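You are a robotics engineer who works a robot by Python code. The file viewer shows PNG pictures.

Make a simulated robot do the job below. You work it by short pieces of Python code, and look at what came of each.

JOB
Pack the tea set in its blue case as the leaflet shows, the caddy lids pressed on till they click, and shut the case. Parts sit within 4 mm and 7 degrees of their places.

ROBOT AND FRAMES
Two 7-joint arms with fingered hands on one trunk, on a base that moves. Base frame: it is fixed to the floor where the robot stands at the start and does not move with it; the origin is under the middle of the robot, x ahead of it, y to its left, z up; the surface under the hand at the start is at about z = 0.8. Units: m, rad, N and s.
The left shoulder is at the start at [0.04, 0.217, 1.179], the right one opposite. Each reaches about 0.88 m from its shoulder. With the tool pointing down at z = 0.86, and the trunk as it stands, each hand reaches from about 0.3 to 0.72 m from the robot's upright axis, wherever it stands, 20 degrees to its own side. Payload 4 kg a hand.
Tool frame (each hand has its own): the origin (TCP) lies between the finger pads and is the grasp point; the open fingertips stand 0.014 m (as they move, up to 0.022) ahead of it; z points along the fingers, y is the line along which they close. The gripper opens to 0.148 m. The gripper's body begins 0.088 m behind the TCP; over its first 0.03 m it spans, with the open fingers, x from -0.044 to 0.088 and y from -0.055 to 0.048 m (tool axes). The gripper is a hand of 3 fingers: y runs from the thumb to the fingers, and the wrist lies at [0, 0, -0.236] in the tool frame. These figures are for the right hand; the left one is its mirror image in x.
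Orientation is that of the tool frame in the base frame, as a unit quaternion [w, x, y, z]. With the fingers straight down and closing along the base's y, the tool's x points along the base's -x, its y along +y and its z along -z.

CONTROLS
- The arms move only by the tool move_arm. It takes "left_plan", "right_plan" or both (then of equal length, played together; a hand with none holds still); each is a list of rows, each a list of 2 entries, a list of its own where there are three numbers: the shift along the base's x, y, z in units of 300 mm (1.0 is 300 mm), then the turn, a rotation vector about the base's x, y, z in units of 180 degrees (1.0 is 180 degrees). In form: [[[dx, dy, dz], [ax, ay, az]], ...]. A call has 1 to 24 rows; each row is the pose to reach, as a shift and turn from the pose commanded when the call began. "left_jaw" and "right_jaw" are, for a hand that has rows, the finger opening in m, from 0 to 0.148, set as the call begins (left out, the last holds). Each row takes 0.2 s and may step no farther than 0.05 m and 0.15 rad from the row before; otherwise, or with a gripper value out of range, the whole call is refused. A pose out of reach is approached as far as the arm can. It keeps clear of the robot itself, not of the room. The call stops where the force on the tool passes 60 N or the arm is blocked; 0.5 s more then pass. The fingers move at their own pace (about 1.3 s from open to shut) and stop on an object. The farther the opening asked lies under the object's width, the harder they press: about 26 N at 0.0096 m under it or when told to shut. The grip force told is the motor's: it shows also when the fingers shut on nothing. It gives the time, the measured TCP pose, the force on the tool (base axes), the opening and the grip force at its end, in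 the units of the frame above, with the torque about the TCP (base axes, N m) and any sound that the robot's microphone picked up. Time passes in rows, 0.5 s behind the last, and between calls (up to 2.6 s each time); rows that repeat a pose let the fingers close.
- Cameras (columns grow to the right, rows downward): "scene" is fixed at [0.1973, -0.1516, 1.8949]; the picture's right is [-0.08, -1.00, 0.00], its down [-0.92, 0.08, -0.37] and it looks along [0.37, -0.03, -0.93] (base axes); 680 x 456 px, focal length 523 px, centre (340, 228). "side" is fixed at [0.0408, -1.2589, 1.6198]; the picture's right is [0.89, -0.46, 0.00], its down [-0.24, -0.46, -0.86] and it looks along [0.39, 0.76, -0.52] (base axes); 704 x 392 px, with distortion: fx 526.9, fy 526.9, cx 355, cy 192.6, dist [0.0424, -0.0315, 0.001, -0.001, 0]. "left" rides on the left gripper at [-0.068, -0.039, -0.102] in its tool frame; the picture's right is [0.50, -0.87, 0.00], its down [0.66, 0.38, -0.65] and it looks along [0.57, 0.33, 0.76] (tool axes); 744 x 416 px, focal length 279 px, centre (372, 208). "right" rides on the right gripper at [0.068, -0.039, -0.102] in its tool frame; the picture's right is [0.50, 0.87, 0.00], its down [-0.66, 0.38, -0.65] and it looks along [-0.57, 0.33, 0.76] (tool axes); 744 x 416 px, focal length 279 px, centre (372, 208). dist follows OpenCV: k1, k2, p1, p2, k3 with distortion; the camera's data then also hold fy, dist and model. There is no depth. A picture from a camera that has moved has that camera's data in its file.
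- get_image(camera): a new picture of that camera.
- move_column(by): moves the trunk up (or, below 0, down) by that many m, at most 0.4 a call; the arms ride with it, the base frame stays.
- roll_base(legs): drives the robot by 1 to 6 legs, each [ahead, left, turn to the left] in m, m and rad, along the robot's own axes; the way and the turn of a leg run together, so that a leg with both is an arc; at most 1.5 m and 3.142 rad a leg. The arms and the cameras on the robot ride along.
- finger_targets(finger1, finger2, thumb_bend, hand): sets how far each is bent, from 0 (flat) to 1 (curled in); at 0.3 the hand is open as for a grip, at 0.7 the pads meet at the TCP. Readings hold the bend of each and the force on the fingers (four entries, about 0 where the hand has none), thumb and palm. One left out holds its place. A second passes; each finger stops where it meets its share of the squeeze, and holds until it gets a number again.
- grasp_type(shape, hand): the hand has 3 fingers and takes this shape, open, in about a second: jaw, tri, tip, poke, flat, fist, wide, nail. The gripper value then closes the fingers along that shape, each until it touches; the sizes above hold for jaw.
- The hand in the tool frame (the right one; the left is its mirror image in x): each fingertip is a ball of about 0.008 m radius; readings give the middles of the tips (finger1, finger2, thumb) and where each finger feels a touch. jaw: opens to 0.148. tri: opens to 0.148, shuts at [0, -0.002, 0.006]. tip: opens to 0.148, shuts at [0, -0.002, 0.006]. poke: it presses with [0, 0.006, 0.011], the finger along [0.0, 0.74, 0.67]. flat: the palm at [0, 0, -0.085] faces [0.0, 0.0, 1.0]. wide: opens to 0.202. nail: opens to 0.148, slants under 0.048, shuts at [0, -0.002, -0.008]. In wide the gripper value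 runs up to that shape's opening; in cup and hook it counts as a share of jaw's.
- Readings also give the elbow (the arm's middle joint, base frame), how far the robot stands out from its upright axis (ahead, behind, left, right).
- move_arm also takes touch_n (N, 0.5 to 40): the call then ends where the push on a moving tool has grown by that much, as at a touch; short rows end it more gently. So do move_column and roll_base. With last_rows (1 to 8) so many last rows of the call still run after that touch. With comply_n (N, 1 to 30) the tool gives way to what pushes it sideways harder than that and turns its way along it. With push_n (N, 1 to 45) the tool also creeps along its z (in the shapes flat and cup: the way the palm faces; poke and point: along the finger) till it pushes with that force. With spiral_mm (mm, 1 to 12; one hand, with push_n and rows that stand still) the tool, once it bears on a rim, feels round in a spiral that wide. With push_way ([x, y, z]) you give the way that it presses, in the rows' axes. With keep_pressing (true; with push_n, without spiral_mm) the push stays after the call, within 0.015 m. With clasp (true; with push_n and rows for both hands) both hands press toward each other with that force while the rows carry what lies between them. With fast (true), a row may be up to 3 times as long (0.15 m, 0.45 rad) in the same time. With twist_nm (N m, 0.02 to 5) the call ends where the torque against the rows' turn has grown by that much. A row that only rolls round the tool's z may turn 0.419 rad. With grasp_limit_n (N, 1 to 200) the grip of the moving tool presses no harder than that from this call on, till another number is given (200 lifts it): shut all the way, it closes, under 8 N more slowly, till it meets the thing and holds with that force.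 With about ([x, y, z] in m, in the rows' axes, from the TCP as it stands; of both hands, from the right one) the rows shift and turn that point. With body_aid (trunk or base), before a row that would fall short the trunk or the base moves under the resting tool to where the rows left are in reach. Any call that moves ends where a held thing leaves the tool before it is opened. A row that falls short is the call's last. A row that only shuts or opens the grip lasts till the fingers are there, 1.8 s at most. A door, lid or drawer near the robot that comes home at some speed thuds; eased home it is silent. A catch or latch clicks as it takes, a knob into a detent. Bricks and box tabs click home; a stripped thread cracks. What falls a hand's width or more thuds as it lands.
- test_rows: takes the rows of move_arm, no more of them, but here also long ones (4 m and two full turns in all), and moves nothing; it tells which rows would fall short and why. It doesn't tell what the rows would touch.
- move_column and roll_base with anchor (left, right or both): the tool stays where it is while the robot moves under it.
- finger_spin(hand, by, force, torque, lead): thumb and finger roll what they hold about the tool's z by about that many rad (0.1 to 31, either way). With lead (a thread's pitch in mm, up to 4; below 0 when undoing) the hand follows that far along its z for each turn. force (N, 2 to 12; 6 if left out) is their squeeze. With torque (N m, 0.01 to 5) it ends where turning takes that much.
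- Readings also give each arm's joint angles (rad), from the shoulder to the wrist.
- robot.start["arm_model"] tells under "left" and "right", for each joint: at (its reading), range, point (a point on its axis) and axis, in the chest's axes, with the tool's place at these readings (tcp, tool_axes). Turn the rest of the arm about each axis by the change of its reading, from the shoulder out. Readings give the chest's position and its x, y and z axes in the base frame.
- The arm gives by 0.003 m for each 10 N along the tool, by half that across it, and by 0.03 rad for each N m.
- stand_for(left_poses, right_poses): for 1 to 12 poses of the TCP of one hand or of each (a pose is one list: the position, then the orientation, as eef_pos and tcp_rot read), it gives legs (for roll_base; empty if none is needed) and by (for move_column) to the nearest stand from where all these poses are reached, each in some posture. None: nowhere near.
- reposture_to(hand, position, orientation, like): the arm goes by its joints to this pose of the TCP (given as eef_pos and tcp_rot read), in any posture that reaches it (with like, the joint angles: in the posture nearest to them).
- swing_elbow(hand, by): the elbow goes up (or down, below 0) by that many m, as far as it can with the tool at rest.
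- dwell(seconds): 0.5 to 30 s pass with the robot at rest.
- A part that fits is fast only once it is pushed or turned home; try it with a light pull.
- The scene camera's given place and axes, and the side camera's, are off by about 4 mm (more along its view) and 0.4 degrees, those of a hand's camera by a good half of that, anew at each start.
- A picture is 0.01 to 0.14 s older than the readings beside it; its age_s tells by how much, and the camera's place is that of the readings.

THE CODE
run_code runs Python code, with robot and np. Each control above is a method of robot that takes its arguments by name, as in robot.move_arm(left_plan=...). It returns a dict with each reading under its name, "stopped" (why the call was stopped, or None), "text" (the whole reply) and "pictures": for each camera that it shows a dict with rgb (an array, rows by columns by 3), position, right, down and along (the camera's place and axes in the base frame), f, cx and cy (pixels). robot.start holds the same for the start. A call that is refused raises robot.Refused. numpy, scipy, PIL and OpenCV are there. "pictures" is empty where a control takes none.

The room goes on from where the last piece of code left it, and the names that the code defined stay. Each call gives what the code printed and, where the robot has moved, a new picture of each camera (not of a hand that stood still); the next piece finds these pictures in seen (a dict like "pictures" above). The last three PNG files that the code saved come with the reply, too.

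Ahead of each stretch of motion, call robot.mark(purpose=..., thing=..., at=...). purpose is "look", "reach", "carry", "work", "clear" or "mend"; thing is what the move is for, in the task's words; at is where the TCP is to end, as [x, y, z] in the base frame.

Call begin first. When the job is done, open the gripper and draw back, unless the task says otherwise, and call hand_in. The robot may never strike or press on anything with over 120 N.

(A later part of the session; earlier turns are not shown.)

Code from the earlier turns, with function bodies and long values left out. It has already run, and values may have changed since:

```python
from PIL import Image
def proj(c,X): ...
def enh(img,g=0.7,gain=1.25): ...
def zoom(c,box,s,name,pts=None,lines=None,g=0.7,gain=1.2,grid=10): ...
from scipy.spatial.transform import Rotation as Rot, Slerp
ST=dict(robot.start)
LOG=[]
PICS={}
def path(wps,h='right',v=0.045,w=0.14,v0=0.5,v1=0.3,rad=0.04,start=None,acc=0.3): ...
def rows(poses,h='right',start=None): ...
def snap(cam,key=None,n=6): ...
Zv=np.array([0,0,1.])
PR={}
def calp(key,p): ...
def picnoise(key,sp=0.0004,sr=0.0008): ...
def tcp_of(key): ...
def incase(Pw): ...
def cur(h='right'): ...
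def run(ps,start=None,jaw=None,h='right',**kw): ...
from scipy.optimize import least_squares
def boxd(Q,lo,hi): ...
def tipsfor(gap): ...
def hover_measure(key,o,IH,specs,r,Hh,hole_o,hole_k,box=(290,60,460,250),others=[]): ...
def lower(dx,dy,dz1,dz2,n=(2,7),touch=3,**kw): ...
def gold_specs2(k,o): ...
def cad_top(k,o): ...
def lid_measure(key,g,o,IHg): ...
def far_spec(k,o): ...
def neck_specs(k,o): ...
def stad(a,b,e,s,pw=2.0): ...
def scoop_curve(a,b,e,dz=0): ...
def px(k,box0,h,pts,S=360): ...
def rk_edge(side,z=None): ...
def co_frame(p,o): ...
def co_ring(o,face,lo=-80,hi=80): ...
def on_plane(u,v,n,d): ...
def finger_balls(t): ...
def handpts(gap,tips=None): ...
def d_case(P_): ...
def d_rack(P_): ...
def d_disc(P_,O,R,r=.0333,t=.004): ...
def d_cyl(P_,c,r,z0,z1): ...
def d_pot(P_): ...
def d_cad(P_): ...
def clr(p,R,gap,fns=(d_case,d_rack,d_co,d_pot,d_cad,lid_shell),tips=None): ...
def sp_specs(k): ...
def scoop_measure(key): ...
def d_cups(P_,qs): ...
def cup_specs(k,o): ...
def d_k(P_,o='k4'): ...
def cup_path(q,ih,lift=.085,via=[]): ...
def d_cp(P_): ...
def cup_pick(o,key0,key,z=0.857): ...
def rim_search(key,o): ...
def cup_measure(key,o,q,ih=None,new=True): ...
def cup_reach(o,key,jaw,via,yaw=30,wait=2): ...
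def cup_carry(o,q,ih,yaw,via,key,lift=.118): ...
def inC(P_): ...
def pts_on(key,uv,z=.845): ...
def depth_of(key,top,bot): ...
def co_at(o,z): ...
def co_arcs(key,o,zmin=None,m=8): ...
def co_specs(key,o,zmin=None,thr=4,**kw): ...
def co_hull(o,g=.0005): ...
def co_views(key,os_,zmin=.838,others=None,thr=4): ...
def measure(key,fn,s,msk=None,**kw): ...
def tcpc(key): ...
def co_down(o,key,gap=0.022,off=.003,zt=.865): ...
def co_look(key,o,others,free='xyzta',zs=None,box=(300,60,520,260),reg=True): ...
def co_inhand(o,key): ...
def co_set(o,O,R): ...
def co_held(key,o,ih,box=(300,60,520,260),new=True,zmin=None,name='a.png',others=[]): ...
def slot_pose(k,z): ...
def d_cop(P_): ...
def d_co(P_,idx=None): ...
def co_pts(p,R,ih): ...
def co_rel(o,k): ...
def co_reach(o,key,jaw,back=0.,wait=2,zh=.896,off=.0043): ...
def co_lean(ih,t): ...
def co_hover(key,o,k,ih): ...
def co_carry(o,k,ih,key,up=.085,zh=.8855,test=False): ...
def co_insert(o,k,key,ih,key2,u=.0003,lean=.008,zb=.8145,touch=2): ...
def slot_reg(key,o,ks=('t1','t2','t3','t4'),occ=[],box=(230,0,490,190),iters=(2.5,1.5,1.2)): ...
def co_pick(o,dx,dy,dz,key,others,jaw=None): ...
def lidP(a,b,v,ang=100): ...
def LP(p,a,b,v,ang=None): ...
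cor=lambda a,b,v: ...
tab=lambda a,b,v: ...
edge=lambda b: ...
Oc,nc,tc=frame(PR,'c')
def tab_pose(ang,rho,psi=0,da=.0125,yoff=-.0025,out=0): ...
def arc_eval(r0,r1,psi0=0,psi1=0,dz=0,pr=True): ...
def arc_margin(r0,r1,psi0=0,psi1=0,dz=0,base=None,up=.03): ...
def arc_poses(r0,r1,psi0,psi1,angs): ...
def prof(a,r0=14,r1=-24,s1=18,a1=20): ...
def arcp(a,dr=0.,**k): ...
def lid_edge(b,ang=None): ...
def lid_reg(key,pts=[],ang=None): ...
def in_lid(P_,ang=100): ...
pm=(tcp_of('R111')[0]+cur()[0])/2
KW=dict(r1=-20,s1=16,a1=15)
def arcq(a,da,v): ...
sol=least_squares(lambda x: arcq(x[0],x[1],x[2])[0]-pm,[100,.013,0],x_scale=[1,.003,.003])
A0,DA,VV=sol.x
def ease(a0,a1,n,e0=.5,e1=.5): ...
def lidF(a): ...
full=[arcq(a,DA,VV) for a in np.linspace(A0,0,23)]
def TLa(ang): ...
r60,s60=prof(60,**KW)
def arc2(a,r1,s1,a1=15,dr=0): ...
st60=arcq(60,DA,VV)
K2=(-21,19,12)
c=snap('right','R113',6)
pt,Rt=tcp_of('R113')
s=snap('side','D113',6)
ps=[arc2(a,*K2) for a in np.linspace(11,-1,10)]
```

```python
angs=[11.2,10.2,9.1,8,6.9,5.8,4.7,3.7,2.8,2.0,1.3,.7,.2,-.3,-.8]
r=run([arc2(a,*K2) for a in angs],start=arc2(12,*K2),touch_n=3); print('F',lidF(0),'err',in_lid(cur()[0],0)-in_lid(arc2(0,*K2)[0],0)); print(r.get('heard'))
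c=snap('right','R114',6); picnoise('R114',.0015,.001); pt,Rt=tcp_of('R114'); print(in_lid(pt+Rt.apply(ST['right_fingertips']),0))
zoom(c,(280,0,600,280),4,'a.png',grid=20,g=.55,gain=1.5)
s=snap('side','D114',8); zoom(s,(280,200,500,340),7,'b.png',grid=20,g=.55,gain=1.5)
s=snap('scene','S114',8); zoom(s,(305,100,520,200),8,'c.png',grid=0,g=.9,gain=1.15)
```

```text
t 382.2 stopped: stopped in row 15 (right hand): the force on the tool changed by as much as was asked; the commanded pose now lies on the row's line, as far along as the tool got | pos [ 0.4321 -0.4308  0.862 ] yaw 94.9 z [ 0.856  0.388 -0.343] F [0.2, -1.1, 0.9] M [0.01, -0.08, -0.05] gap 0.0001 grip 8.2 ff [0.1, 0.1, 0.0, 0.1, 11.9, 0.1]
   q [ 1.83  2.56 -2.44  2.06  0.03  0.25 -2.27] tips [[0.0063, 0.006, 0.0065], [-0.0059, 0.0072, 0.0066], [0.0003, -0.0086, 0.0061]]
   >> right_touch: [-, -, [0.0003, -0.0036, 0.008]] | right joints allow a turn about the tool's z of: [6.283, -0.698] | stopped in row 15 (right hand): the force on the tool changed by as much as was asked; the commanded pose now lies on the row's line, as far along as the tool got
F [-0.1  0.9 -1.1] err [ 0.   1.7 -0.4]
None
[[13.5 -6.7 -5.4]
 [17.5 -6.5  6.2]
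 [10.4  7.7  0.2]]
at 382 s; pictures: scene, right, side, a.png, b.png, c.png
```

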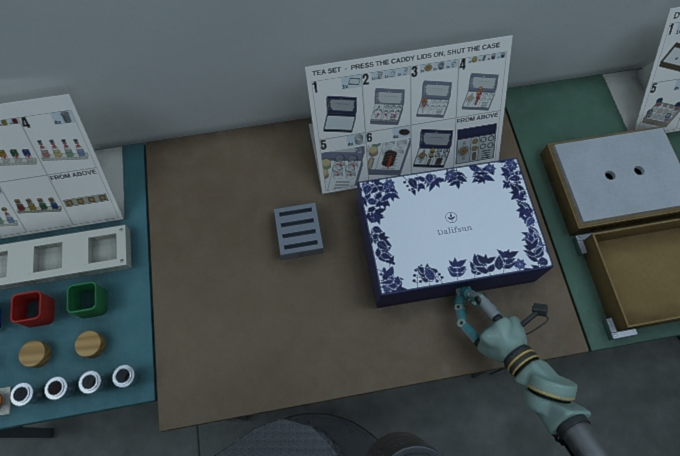

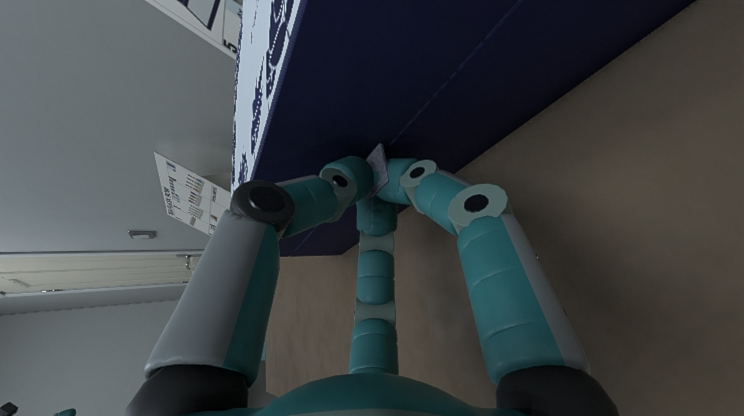

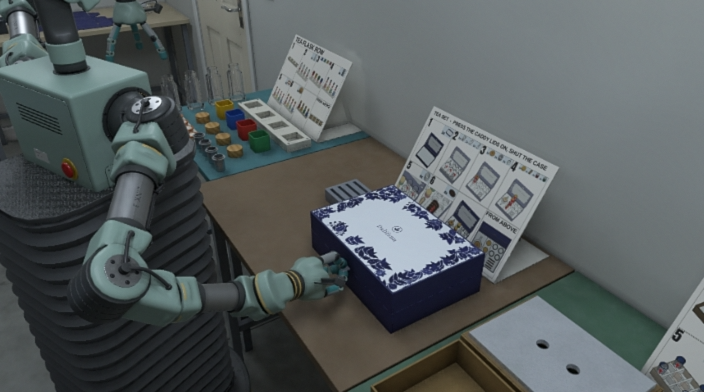

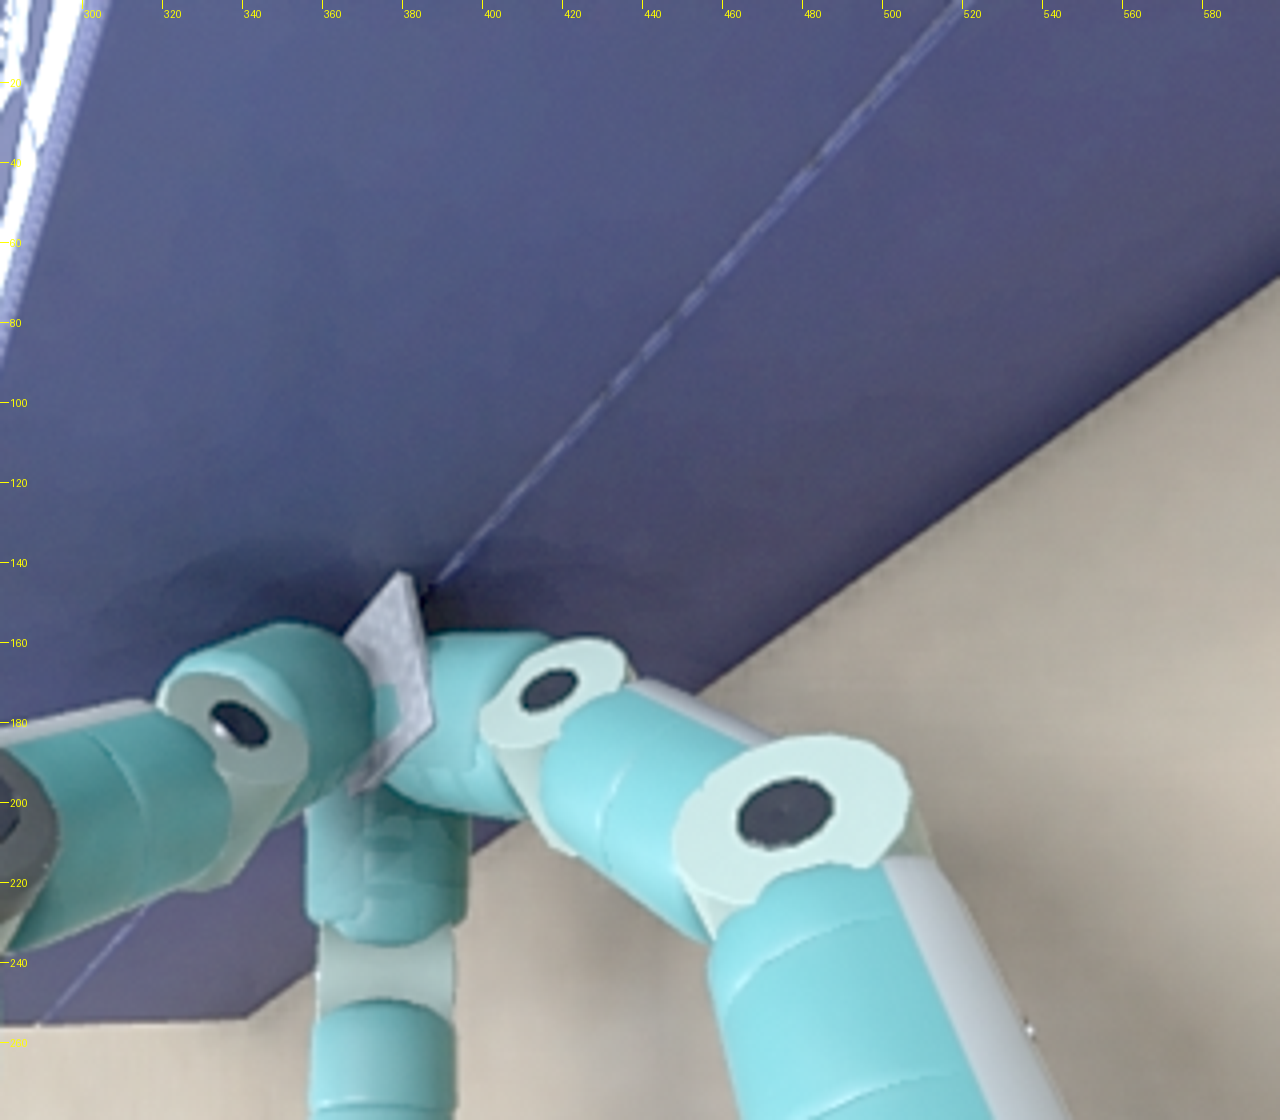

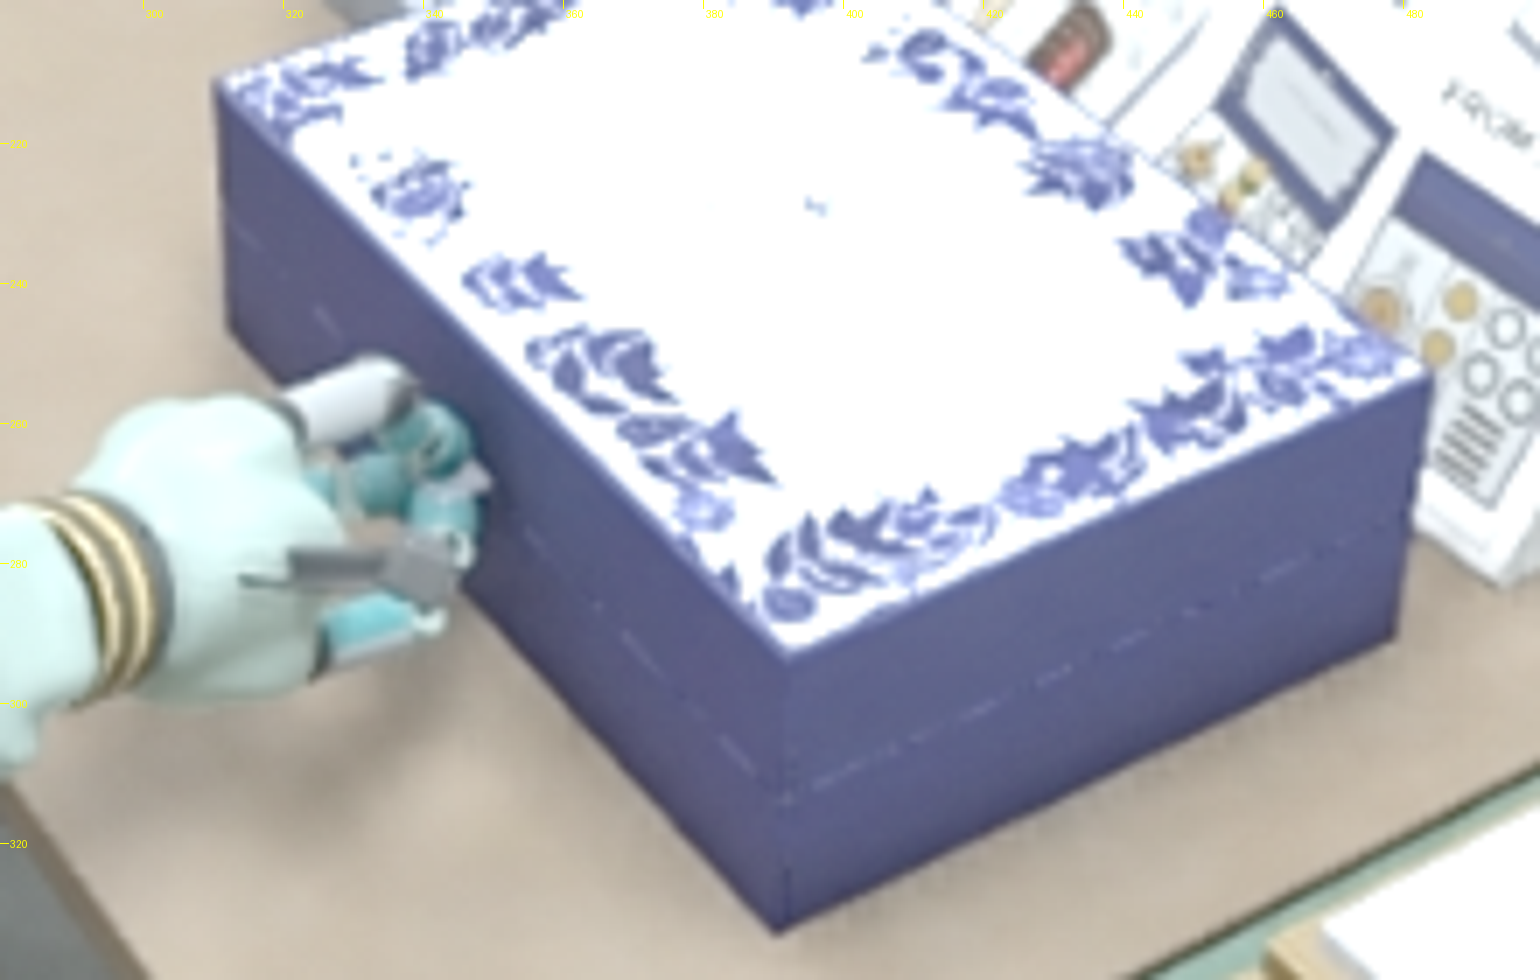

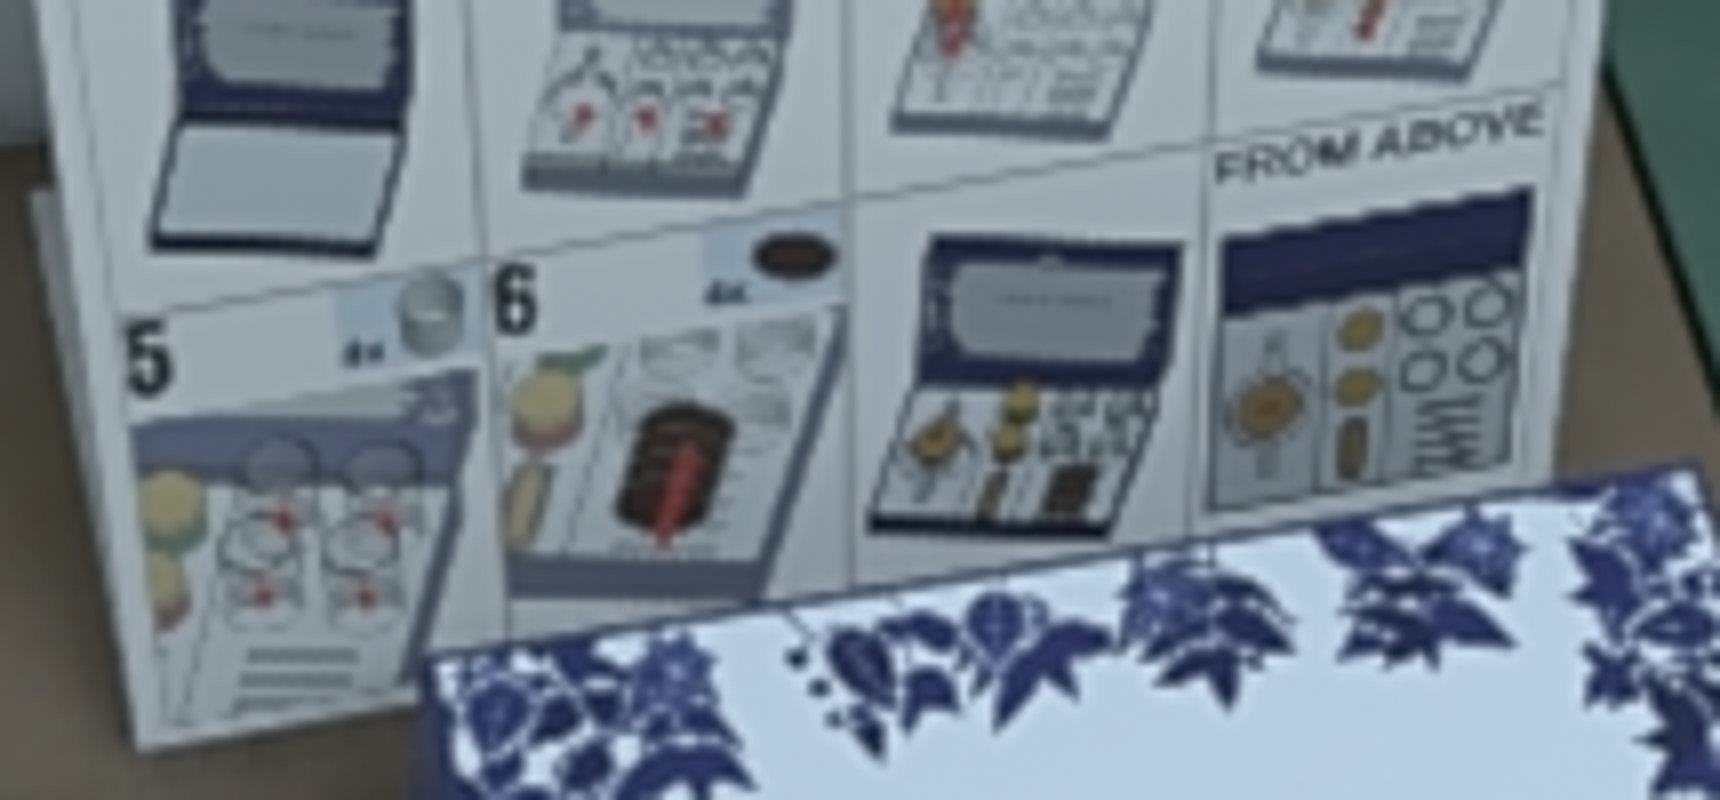

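```python
p0,R0=cur(); back=-nc*.85-tc*.35
p1=p0+back*.034+[0,0,.003]
ps1=[(p0+back*.003+[0,0,.0005],R0),(p0+back*.010+[0,0,.001],R0),(p0+back*.022+[0,0,.002],R0),(p1,R0)]
R2=Rot.from_rotvec(tc*np.radians(18))*R0; p2=np.array([.385,-.485,.985])
ps2=path([(p1+back*.015+[0,0,.03],R0,.02),(p2,R2)],start=(p1,R0),v=.035,v0=.6)
def d_box(P_):
    Q=np.array([incase(p) for p in P_]); return np.minimum(boxd(Q,[-.127,-.175,.8],[.125,.175,.909]),boxd(Q,[-.147,-.016,.858],[-.12,.016,.863]))
def d_tab(P_): return P_[:,2]-.8
print(R2.apply([0,0,1]),[clr(p,R,g,(d_box,d_tab)) for (p,R),g in zip(ps2,[.03,.055,.08,.1,.1,.1,.1,.1,.1,.1])])
t=robot.test_rows(right_plan=rows(ps1+ps2))['text']; print(t)
```

```text
[ 0.7068  0.3761 -0.5992] [{'d_box': 21.4, 'd_tab': 52.7}, {'d_box': 37.9, 'd_tab': 71.5}, {'d_box': 48.8, 'd_tab': 93.3}, {'d_box': 56.1, 'd_tab': 113.1}, {'d_box': 65.5, 'd_tab': 130.8}, {'d_box': 71.8, 'd_tab': 140.3}]
every row is in reach
right fingertips at the last pose, as now bent (base frame): [[0.387, -0.489, 0.975], [0.383, -0.478, 0.977], [0.394, -0.483, 0.987]]
at 382 s; pictures: scene, side
```

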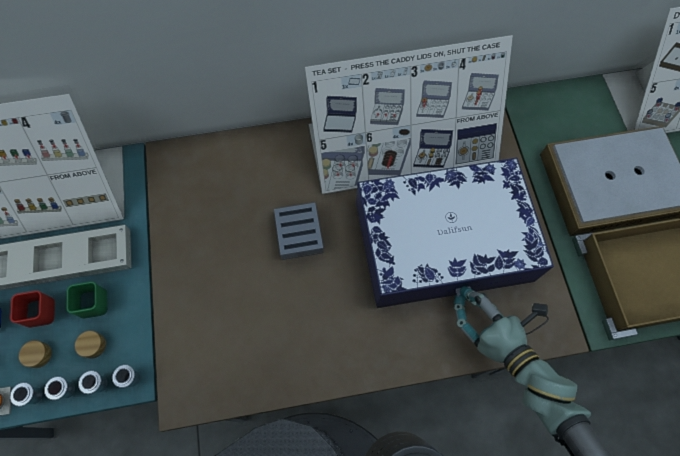

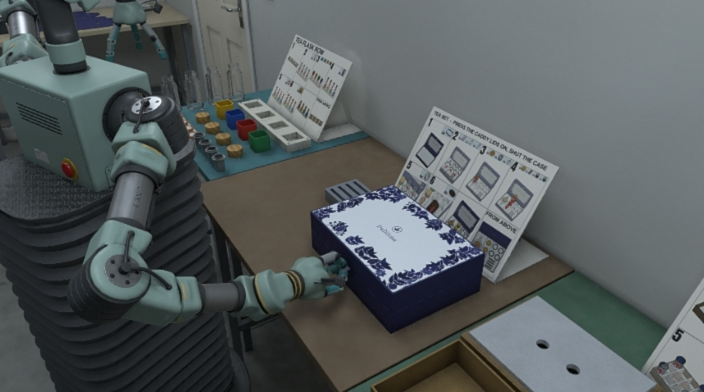

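```python
robot.mark(purpose='clear',thing="the case's lid",at=[float(x) for x in p2])
r=run(ps1,jaw=0.013)
if not r['stopped'] and max(ST['right_finger forces'])<1:
    r=run(ps2,start=(p1,R0),jaw=0.11)
s=snap('side','D115',8); cc=calp('D115',PR)
zoom(s,(280,170,520,340),6,'a.png',grid=20,g=.55,gain=1.4)
s=snap('scene','S115',8); cs=calp('S115',PR)
zoom(s,(260,140,580,330),5,'b.png',grid=20,lines=[proj(cs,np.array([LP(PR,PR['HLn']*a,PR['HD'],PR['HW']*v,0) for a,v in((0,1),(1,1),(1,-1),(0,-1),(0,1))]))])
Image.fromarray(np.vstack([enh(PICS['S0']['rgb'],.8,1.15),enh(s['rgb'],.8,1.15)]).astype(np.uint8)).resize((1020,1368)).save('c.png')
print([(l['time_s'],l['heard']) for l in LOG if l.get('heard')]); print(max(np.linalg.norm(l['right_wrist_force']) for l in LOG if 'right_wrist_force' in l))
```

```text
t 383.6 stopped: None | pos [ 0.4039 -0.4457  0.866 ] yaw 95.3 z [ 0.856  0.391 -0.339] F [0.0, 0.4, -0.1] M [0.0, -0.01, 0.0] gap 0.0121 grip 0.1 ff [0.1, 0.0, 0.1, 0.0, 0.0, 0.0]
   q [ 1.7   2.56 -2.45  2.05  0.31  0.39 -2.61] tips [[0.0122, 0.008, 0.005], [-0.012, 0.008, 0.0056], [-0.0003, -0.0141, 0.0058]]
   >> right joints allow a turn about the tool's z of: [6.109, -0.349]
t 385.4 stopped: None | pos [ 0.3839 -0.4834  0.9853] yaw 94.5 z [ 0.707  0.382 -0.595] F [-0.2, -0.6, 1.1] M [0.01, -0.01, 0.0] gap 0.1079 grip 0.1 ff [0.0, 0.1, 0.1, 0.0, 0.0, 0.1]
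   q [ 0.93  2.52 -1.96  2.19  0.46  0.49 -2.3 ] tips [[0.054, 0.0313, 0.0058], [-0.0545, 0.0316, 0.0063], [0.0001, -0.0619, 0.0058]]
   >> right joints allow a turn about the tool's z of: [6.283, -1.047]
[(194.7, 'snap'), (213.8, 'snap')]
6.998571282769077
at 385 s; pictures: scene, right, side, a.png, b.png, c.png
```

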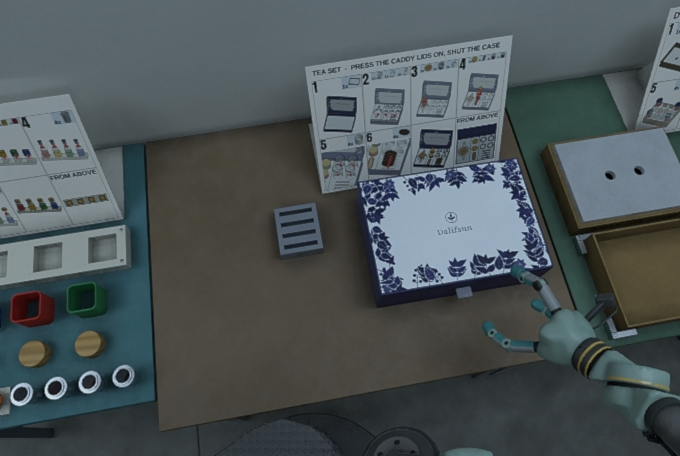

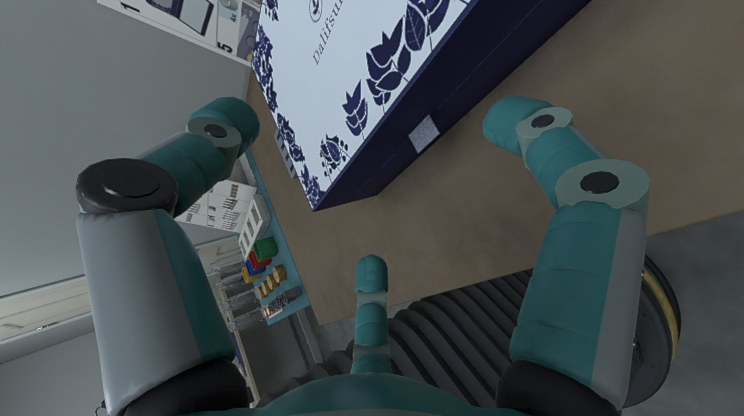

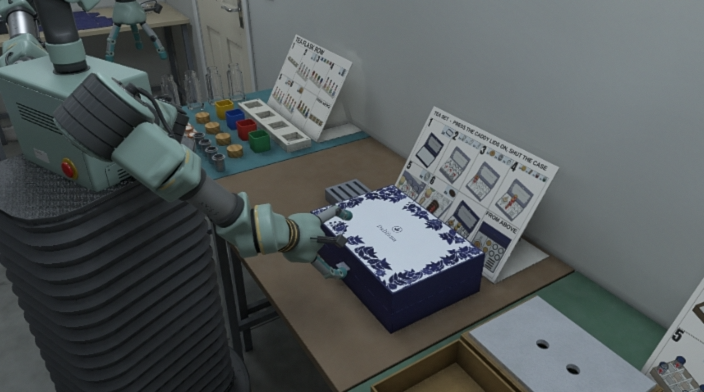

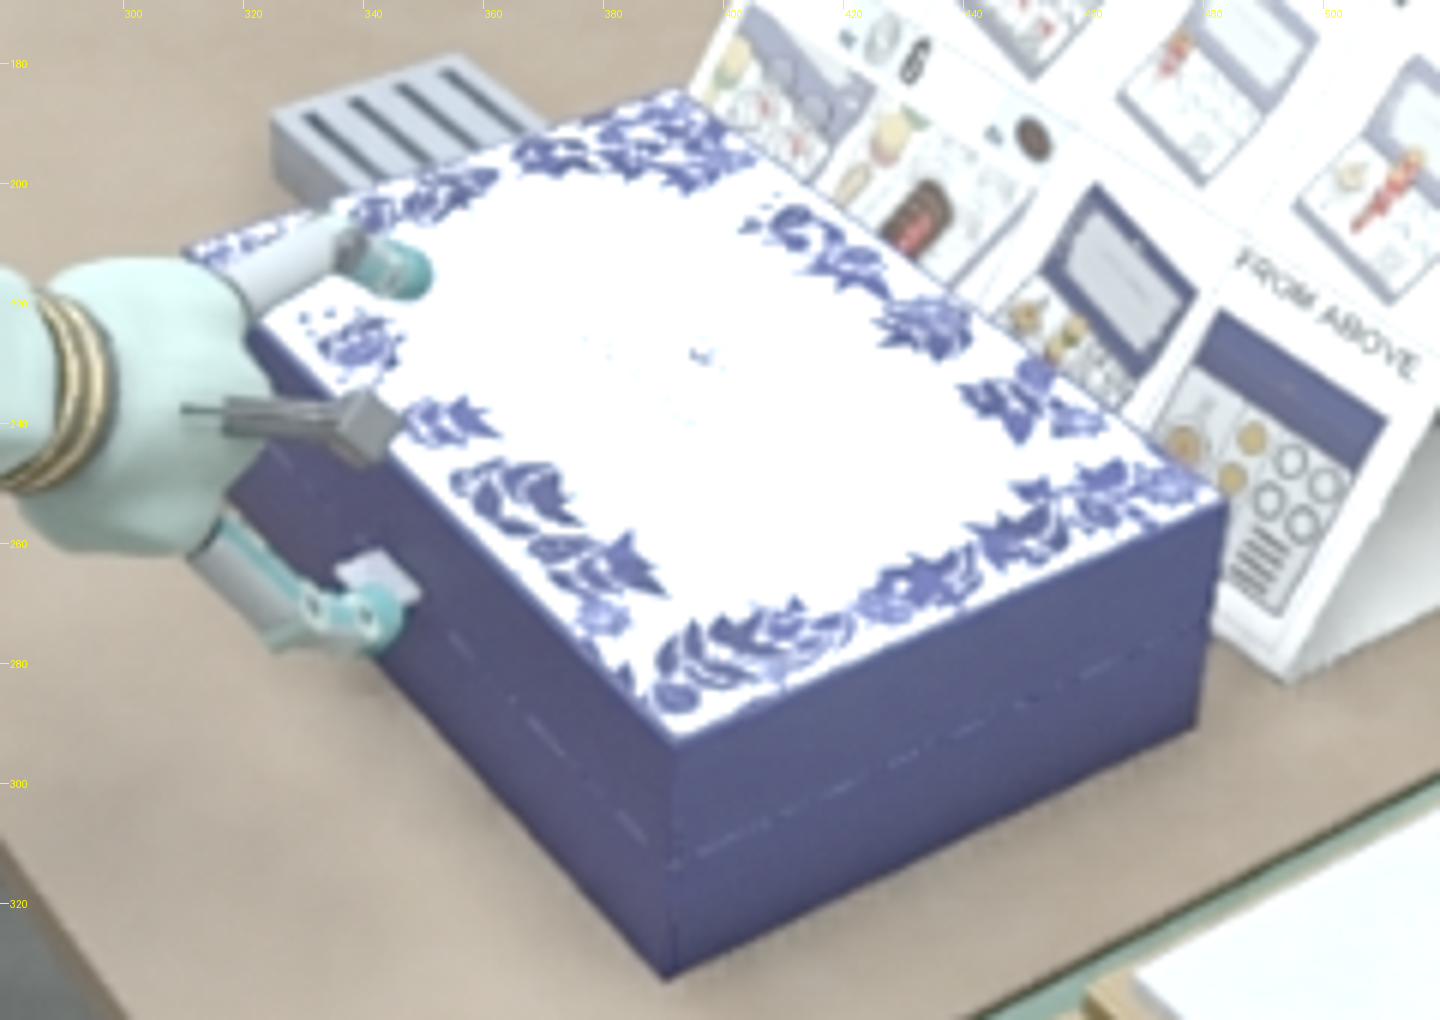

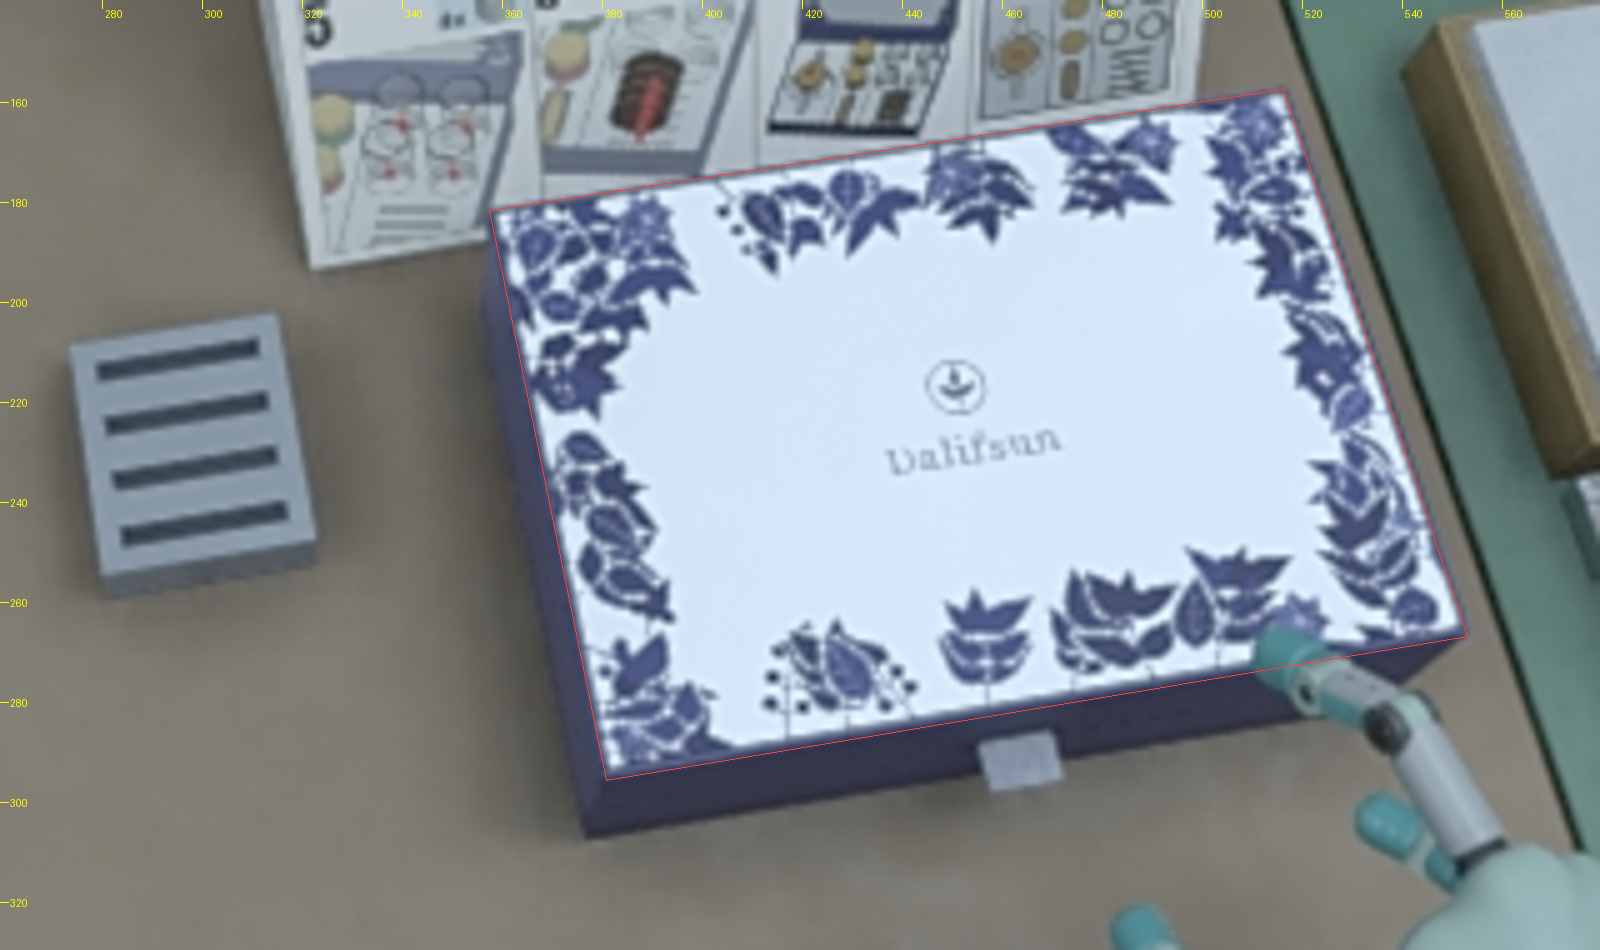

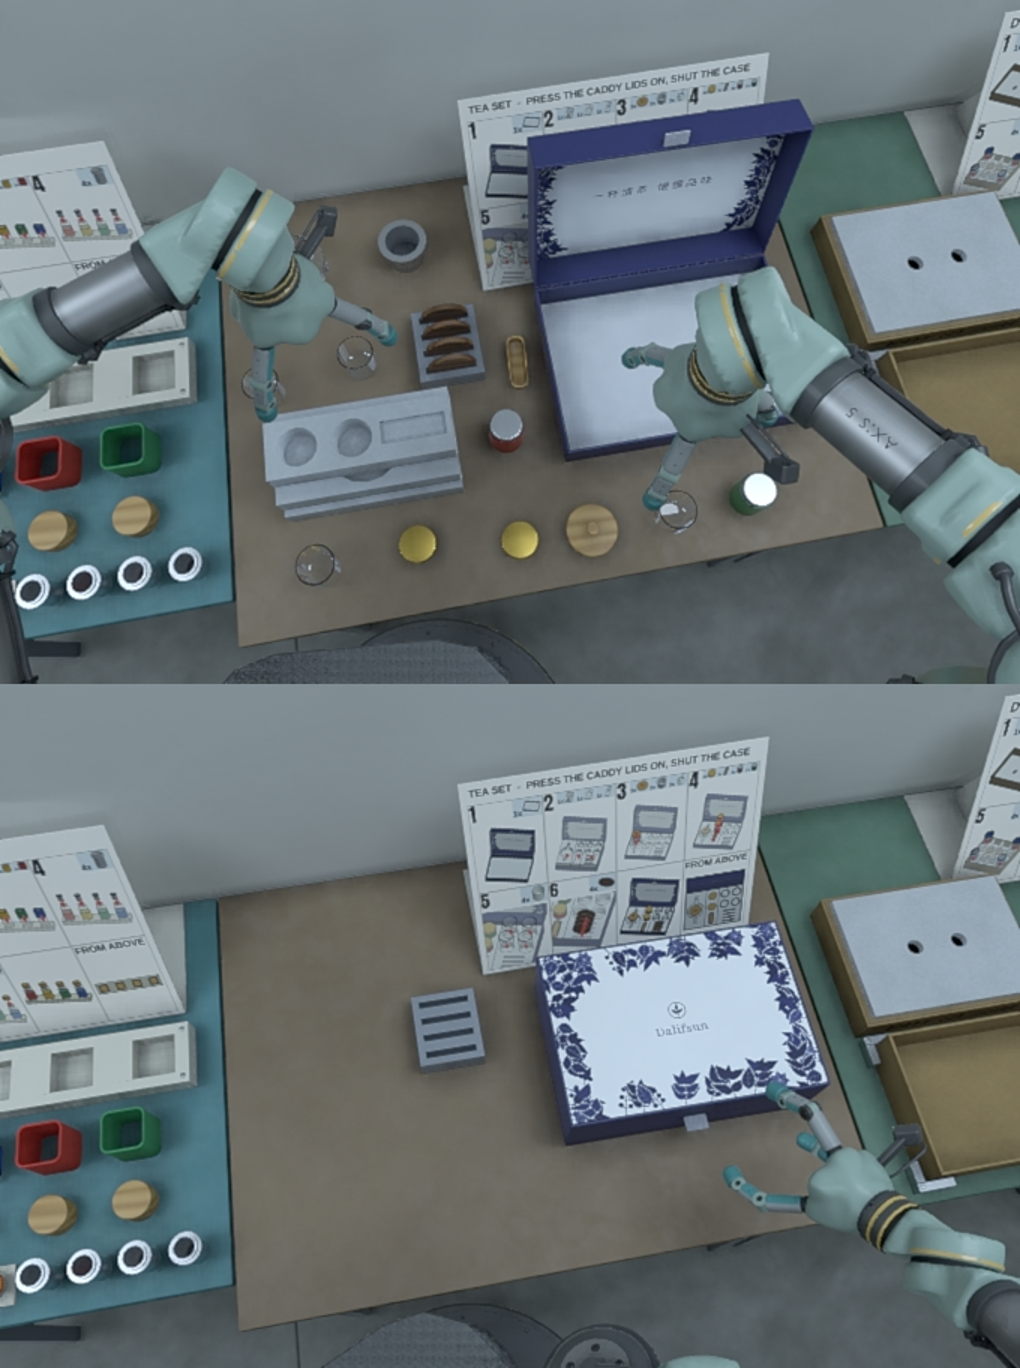

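Request:
hand_in()

```text
Handed in.
```

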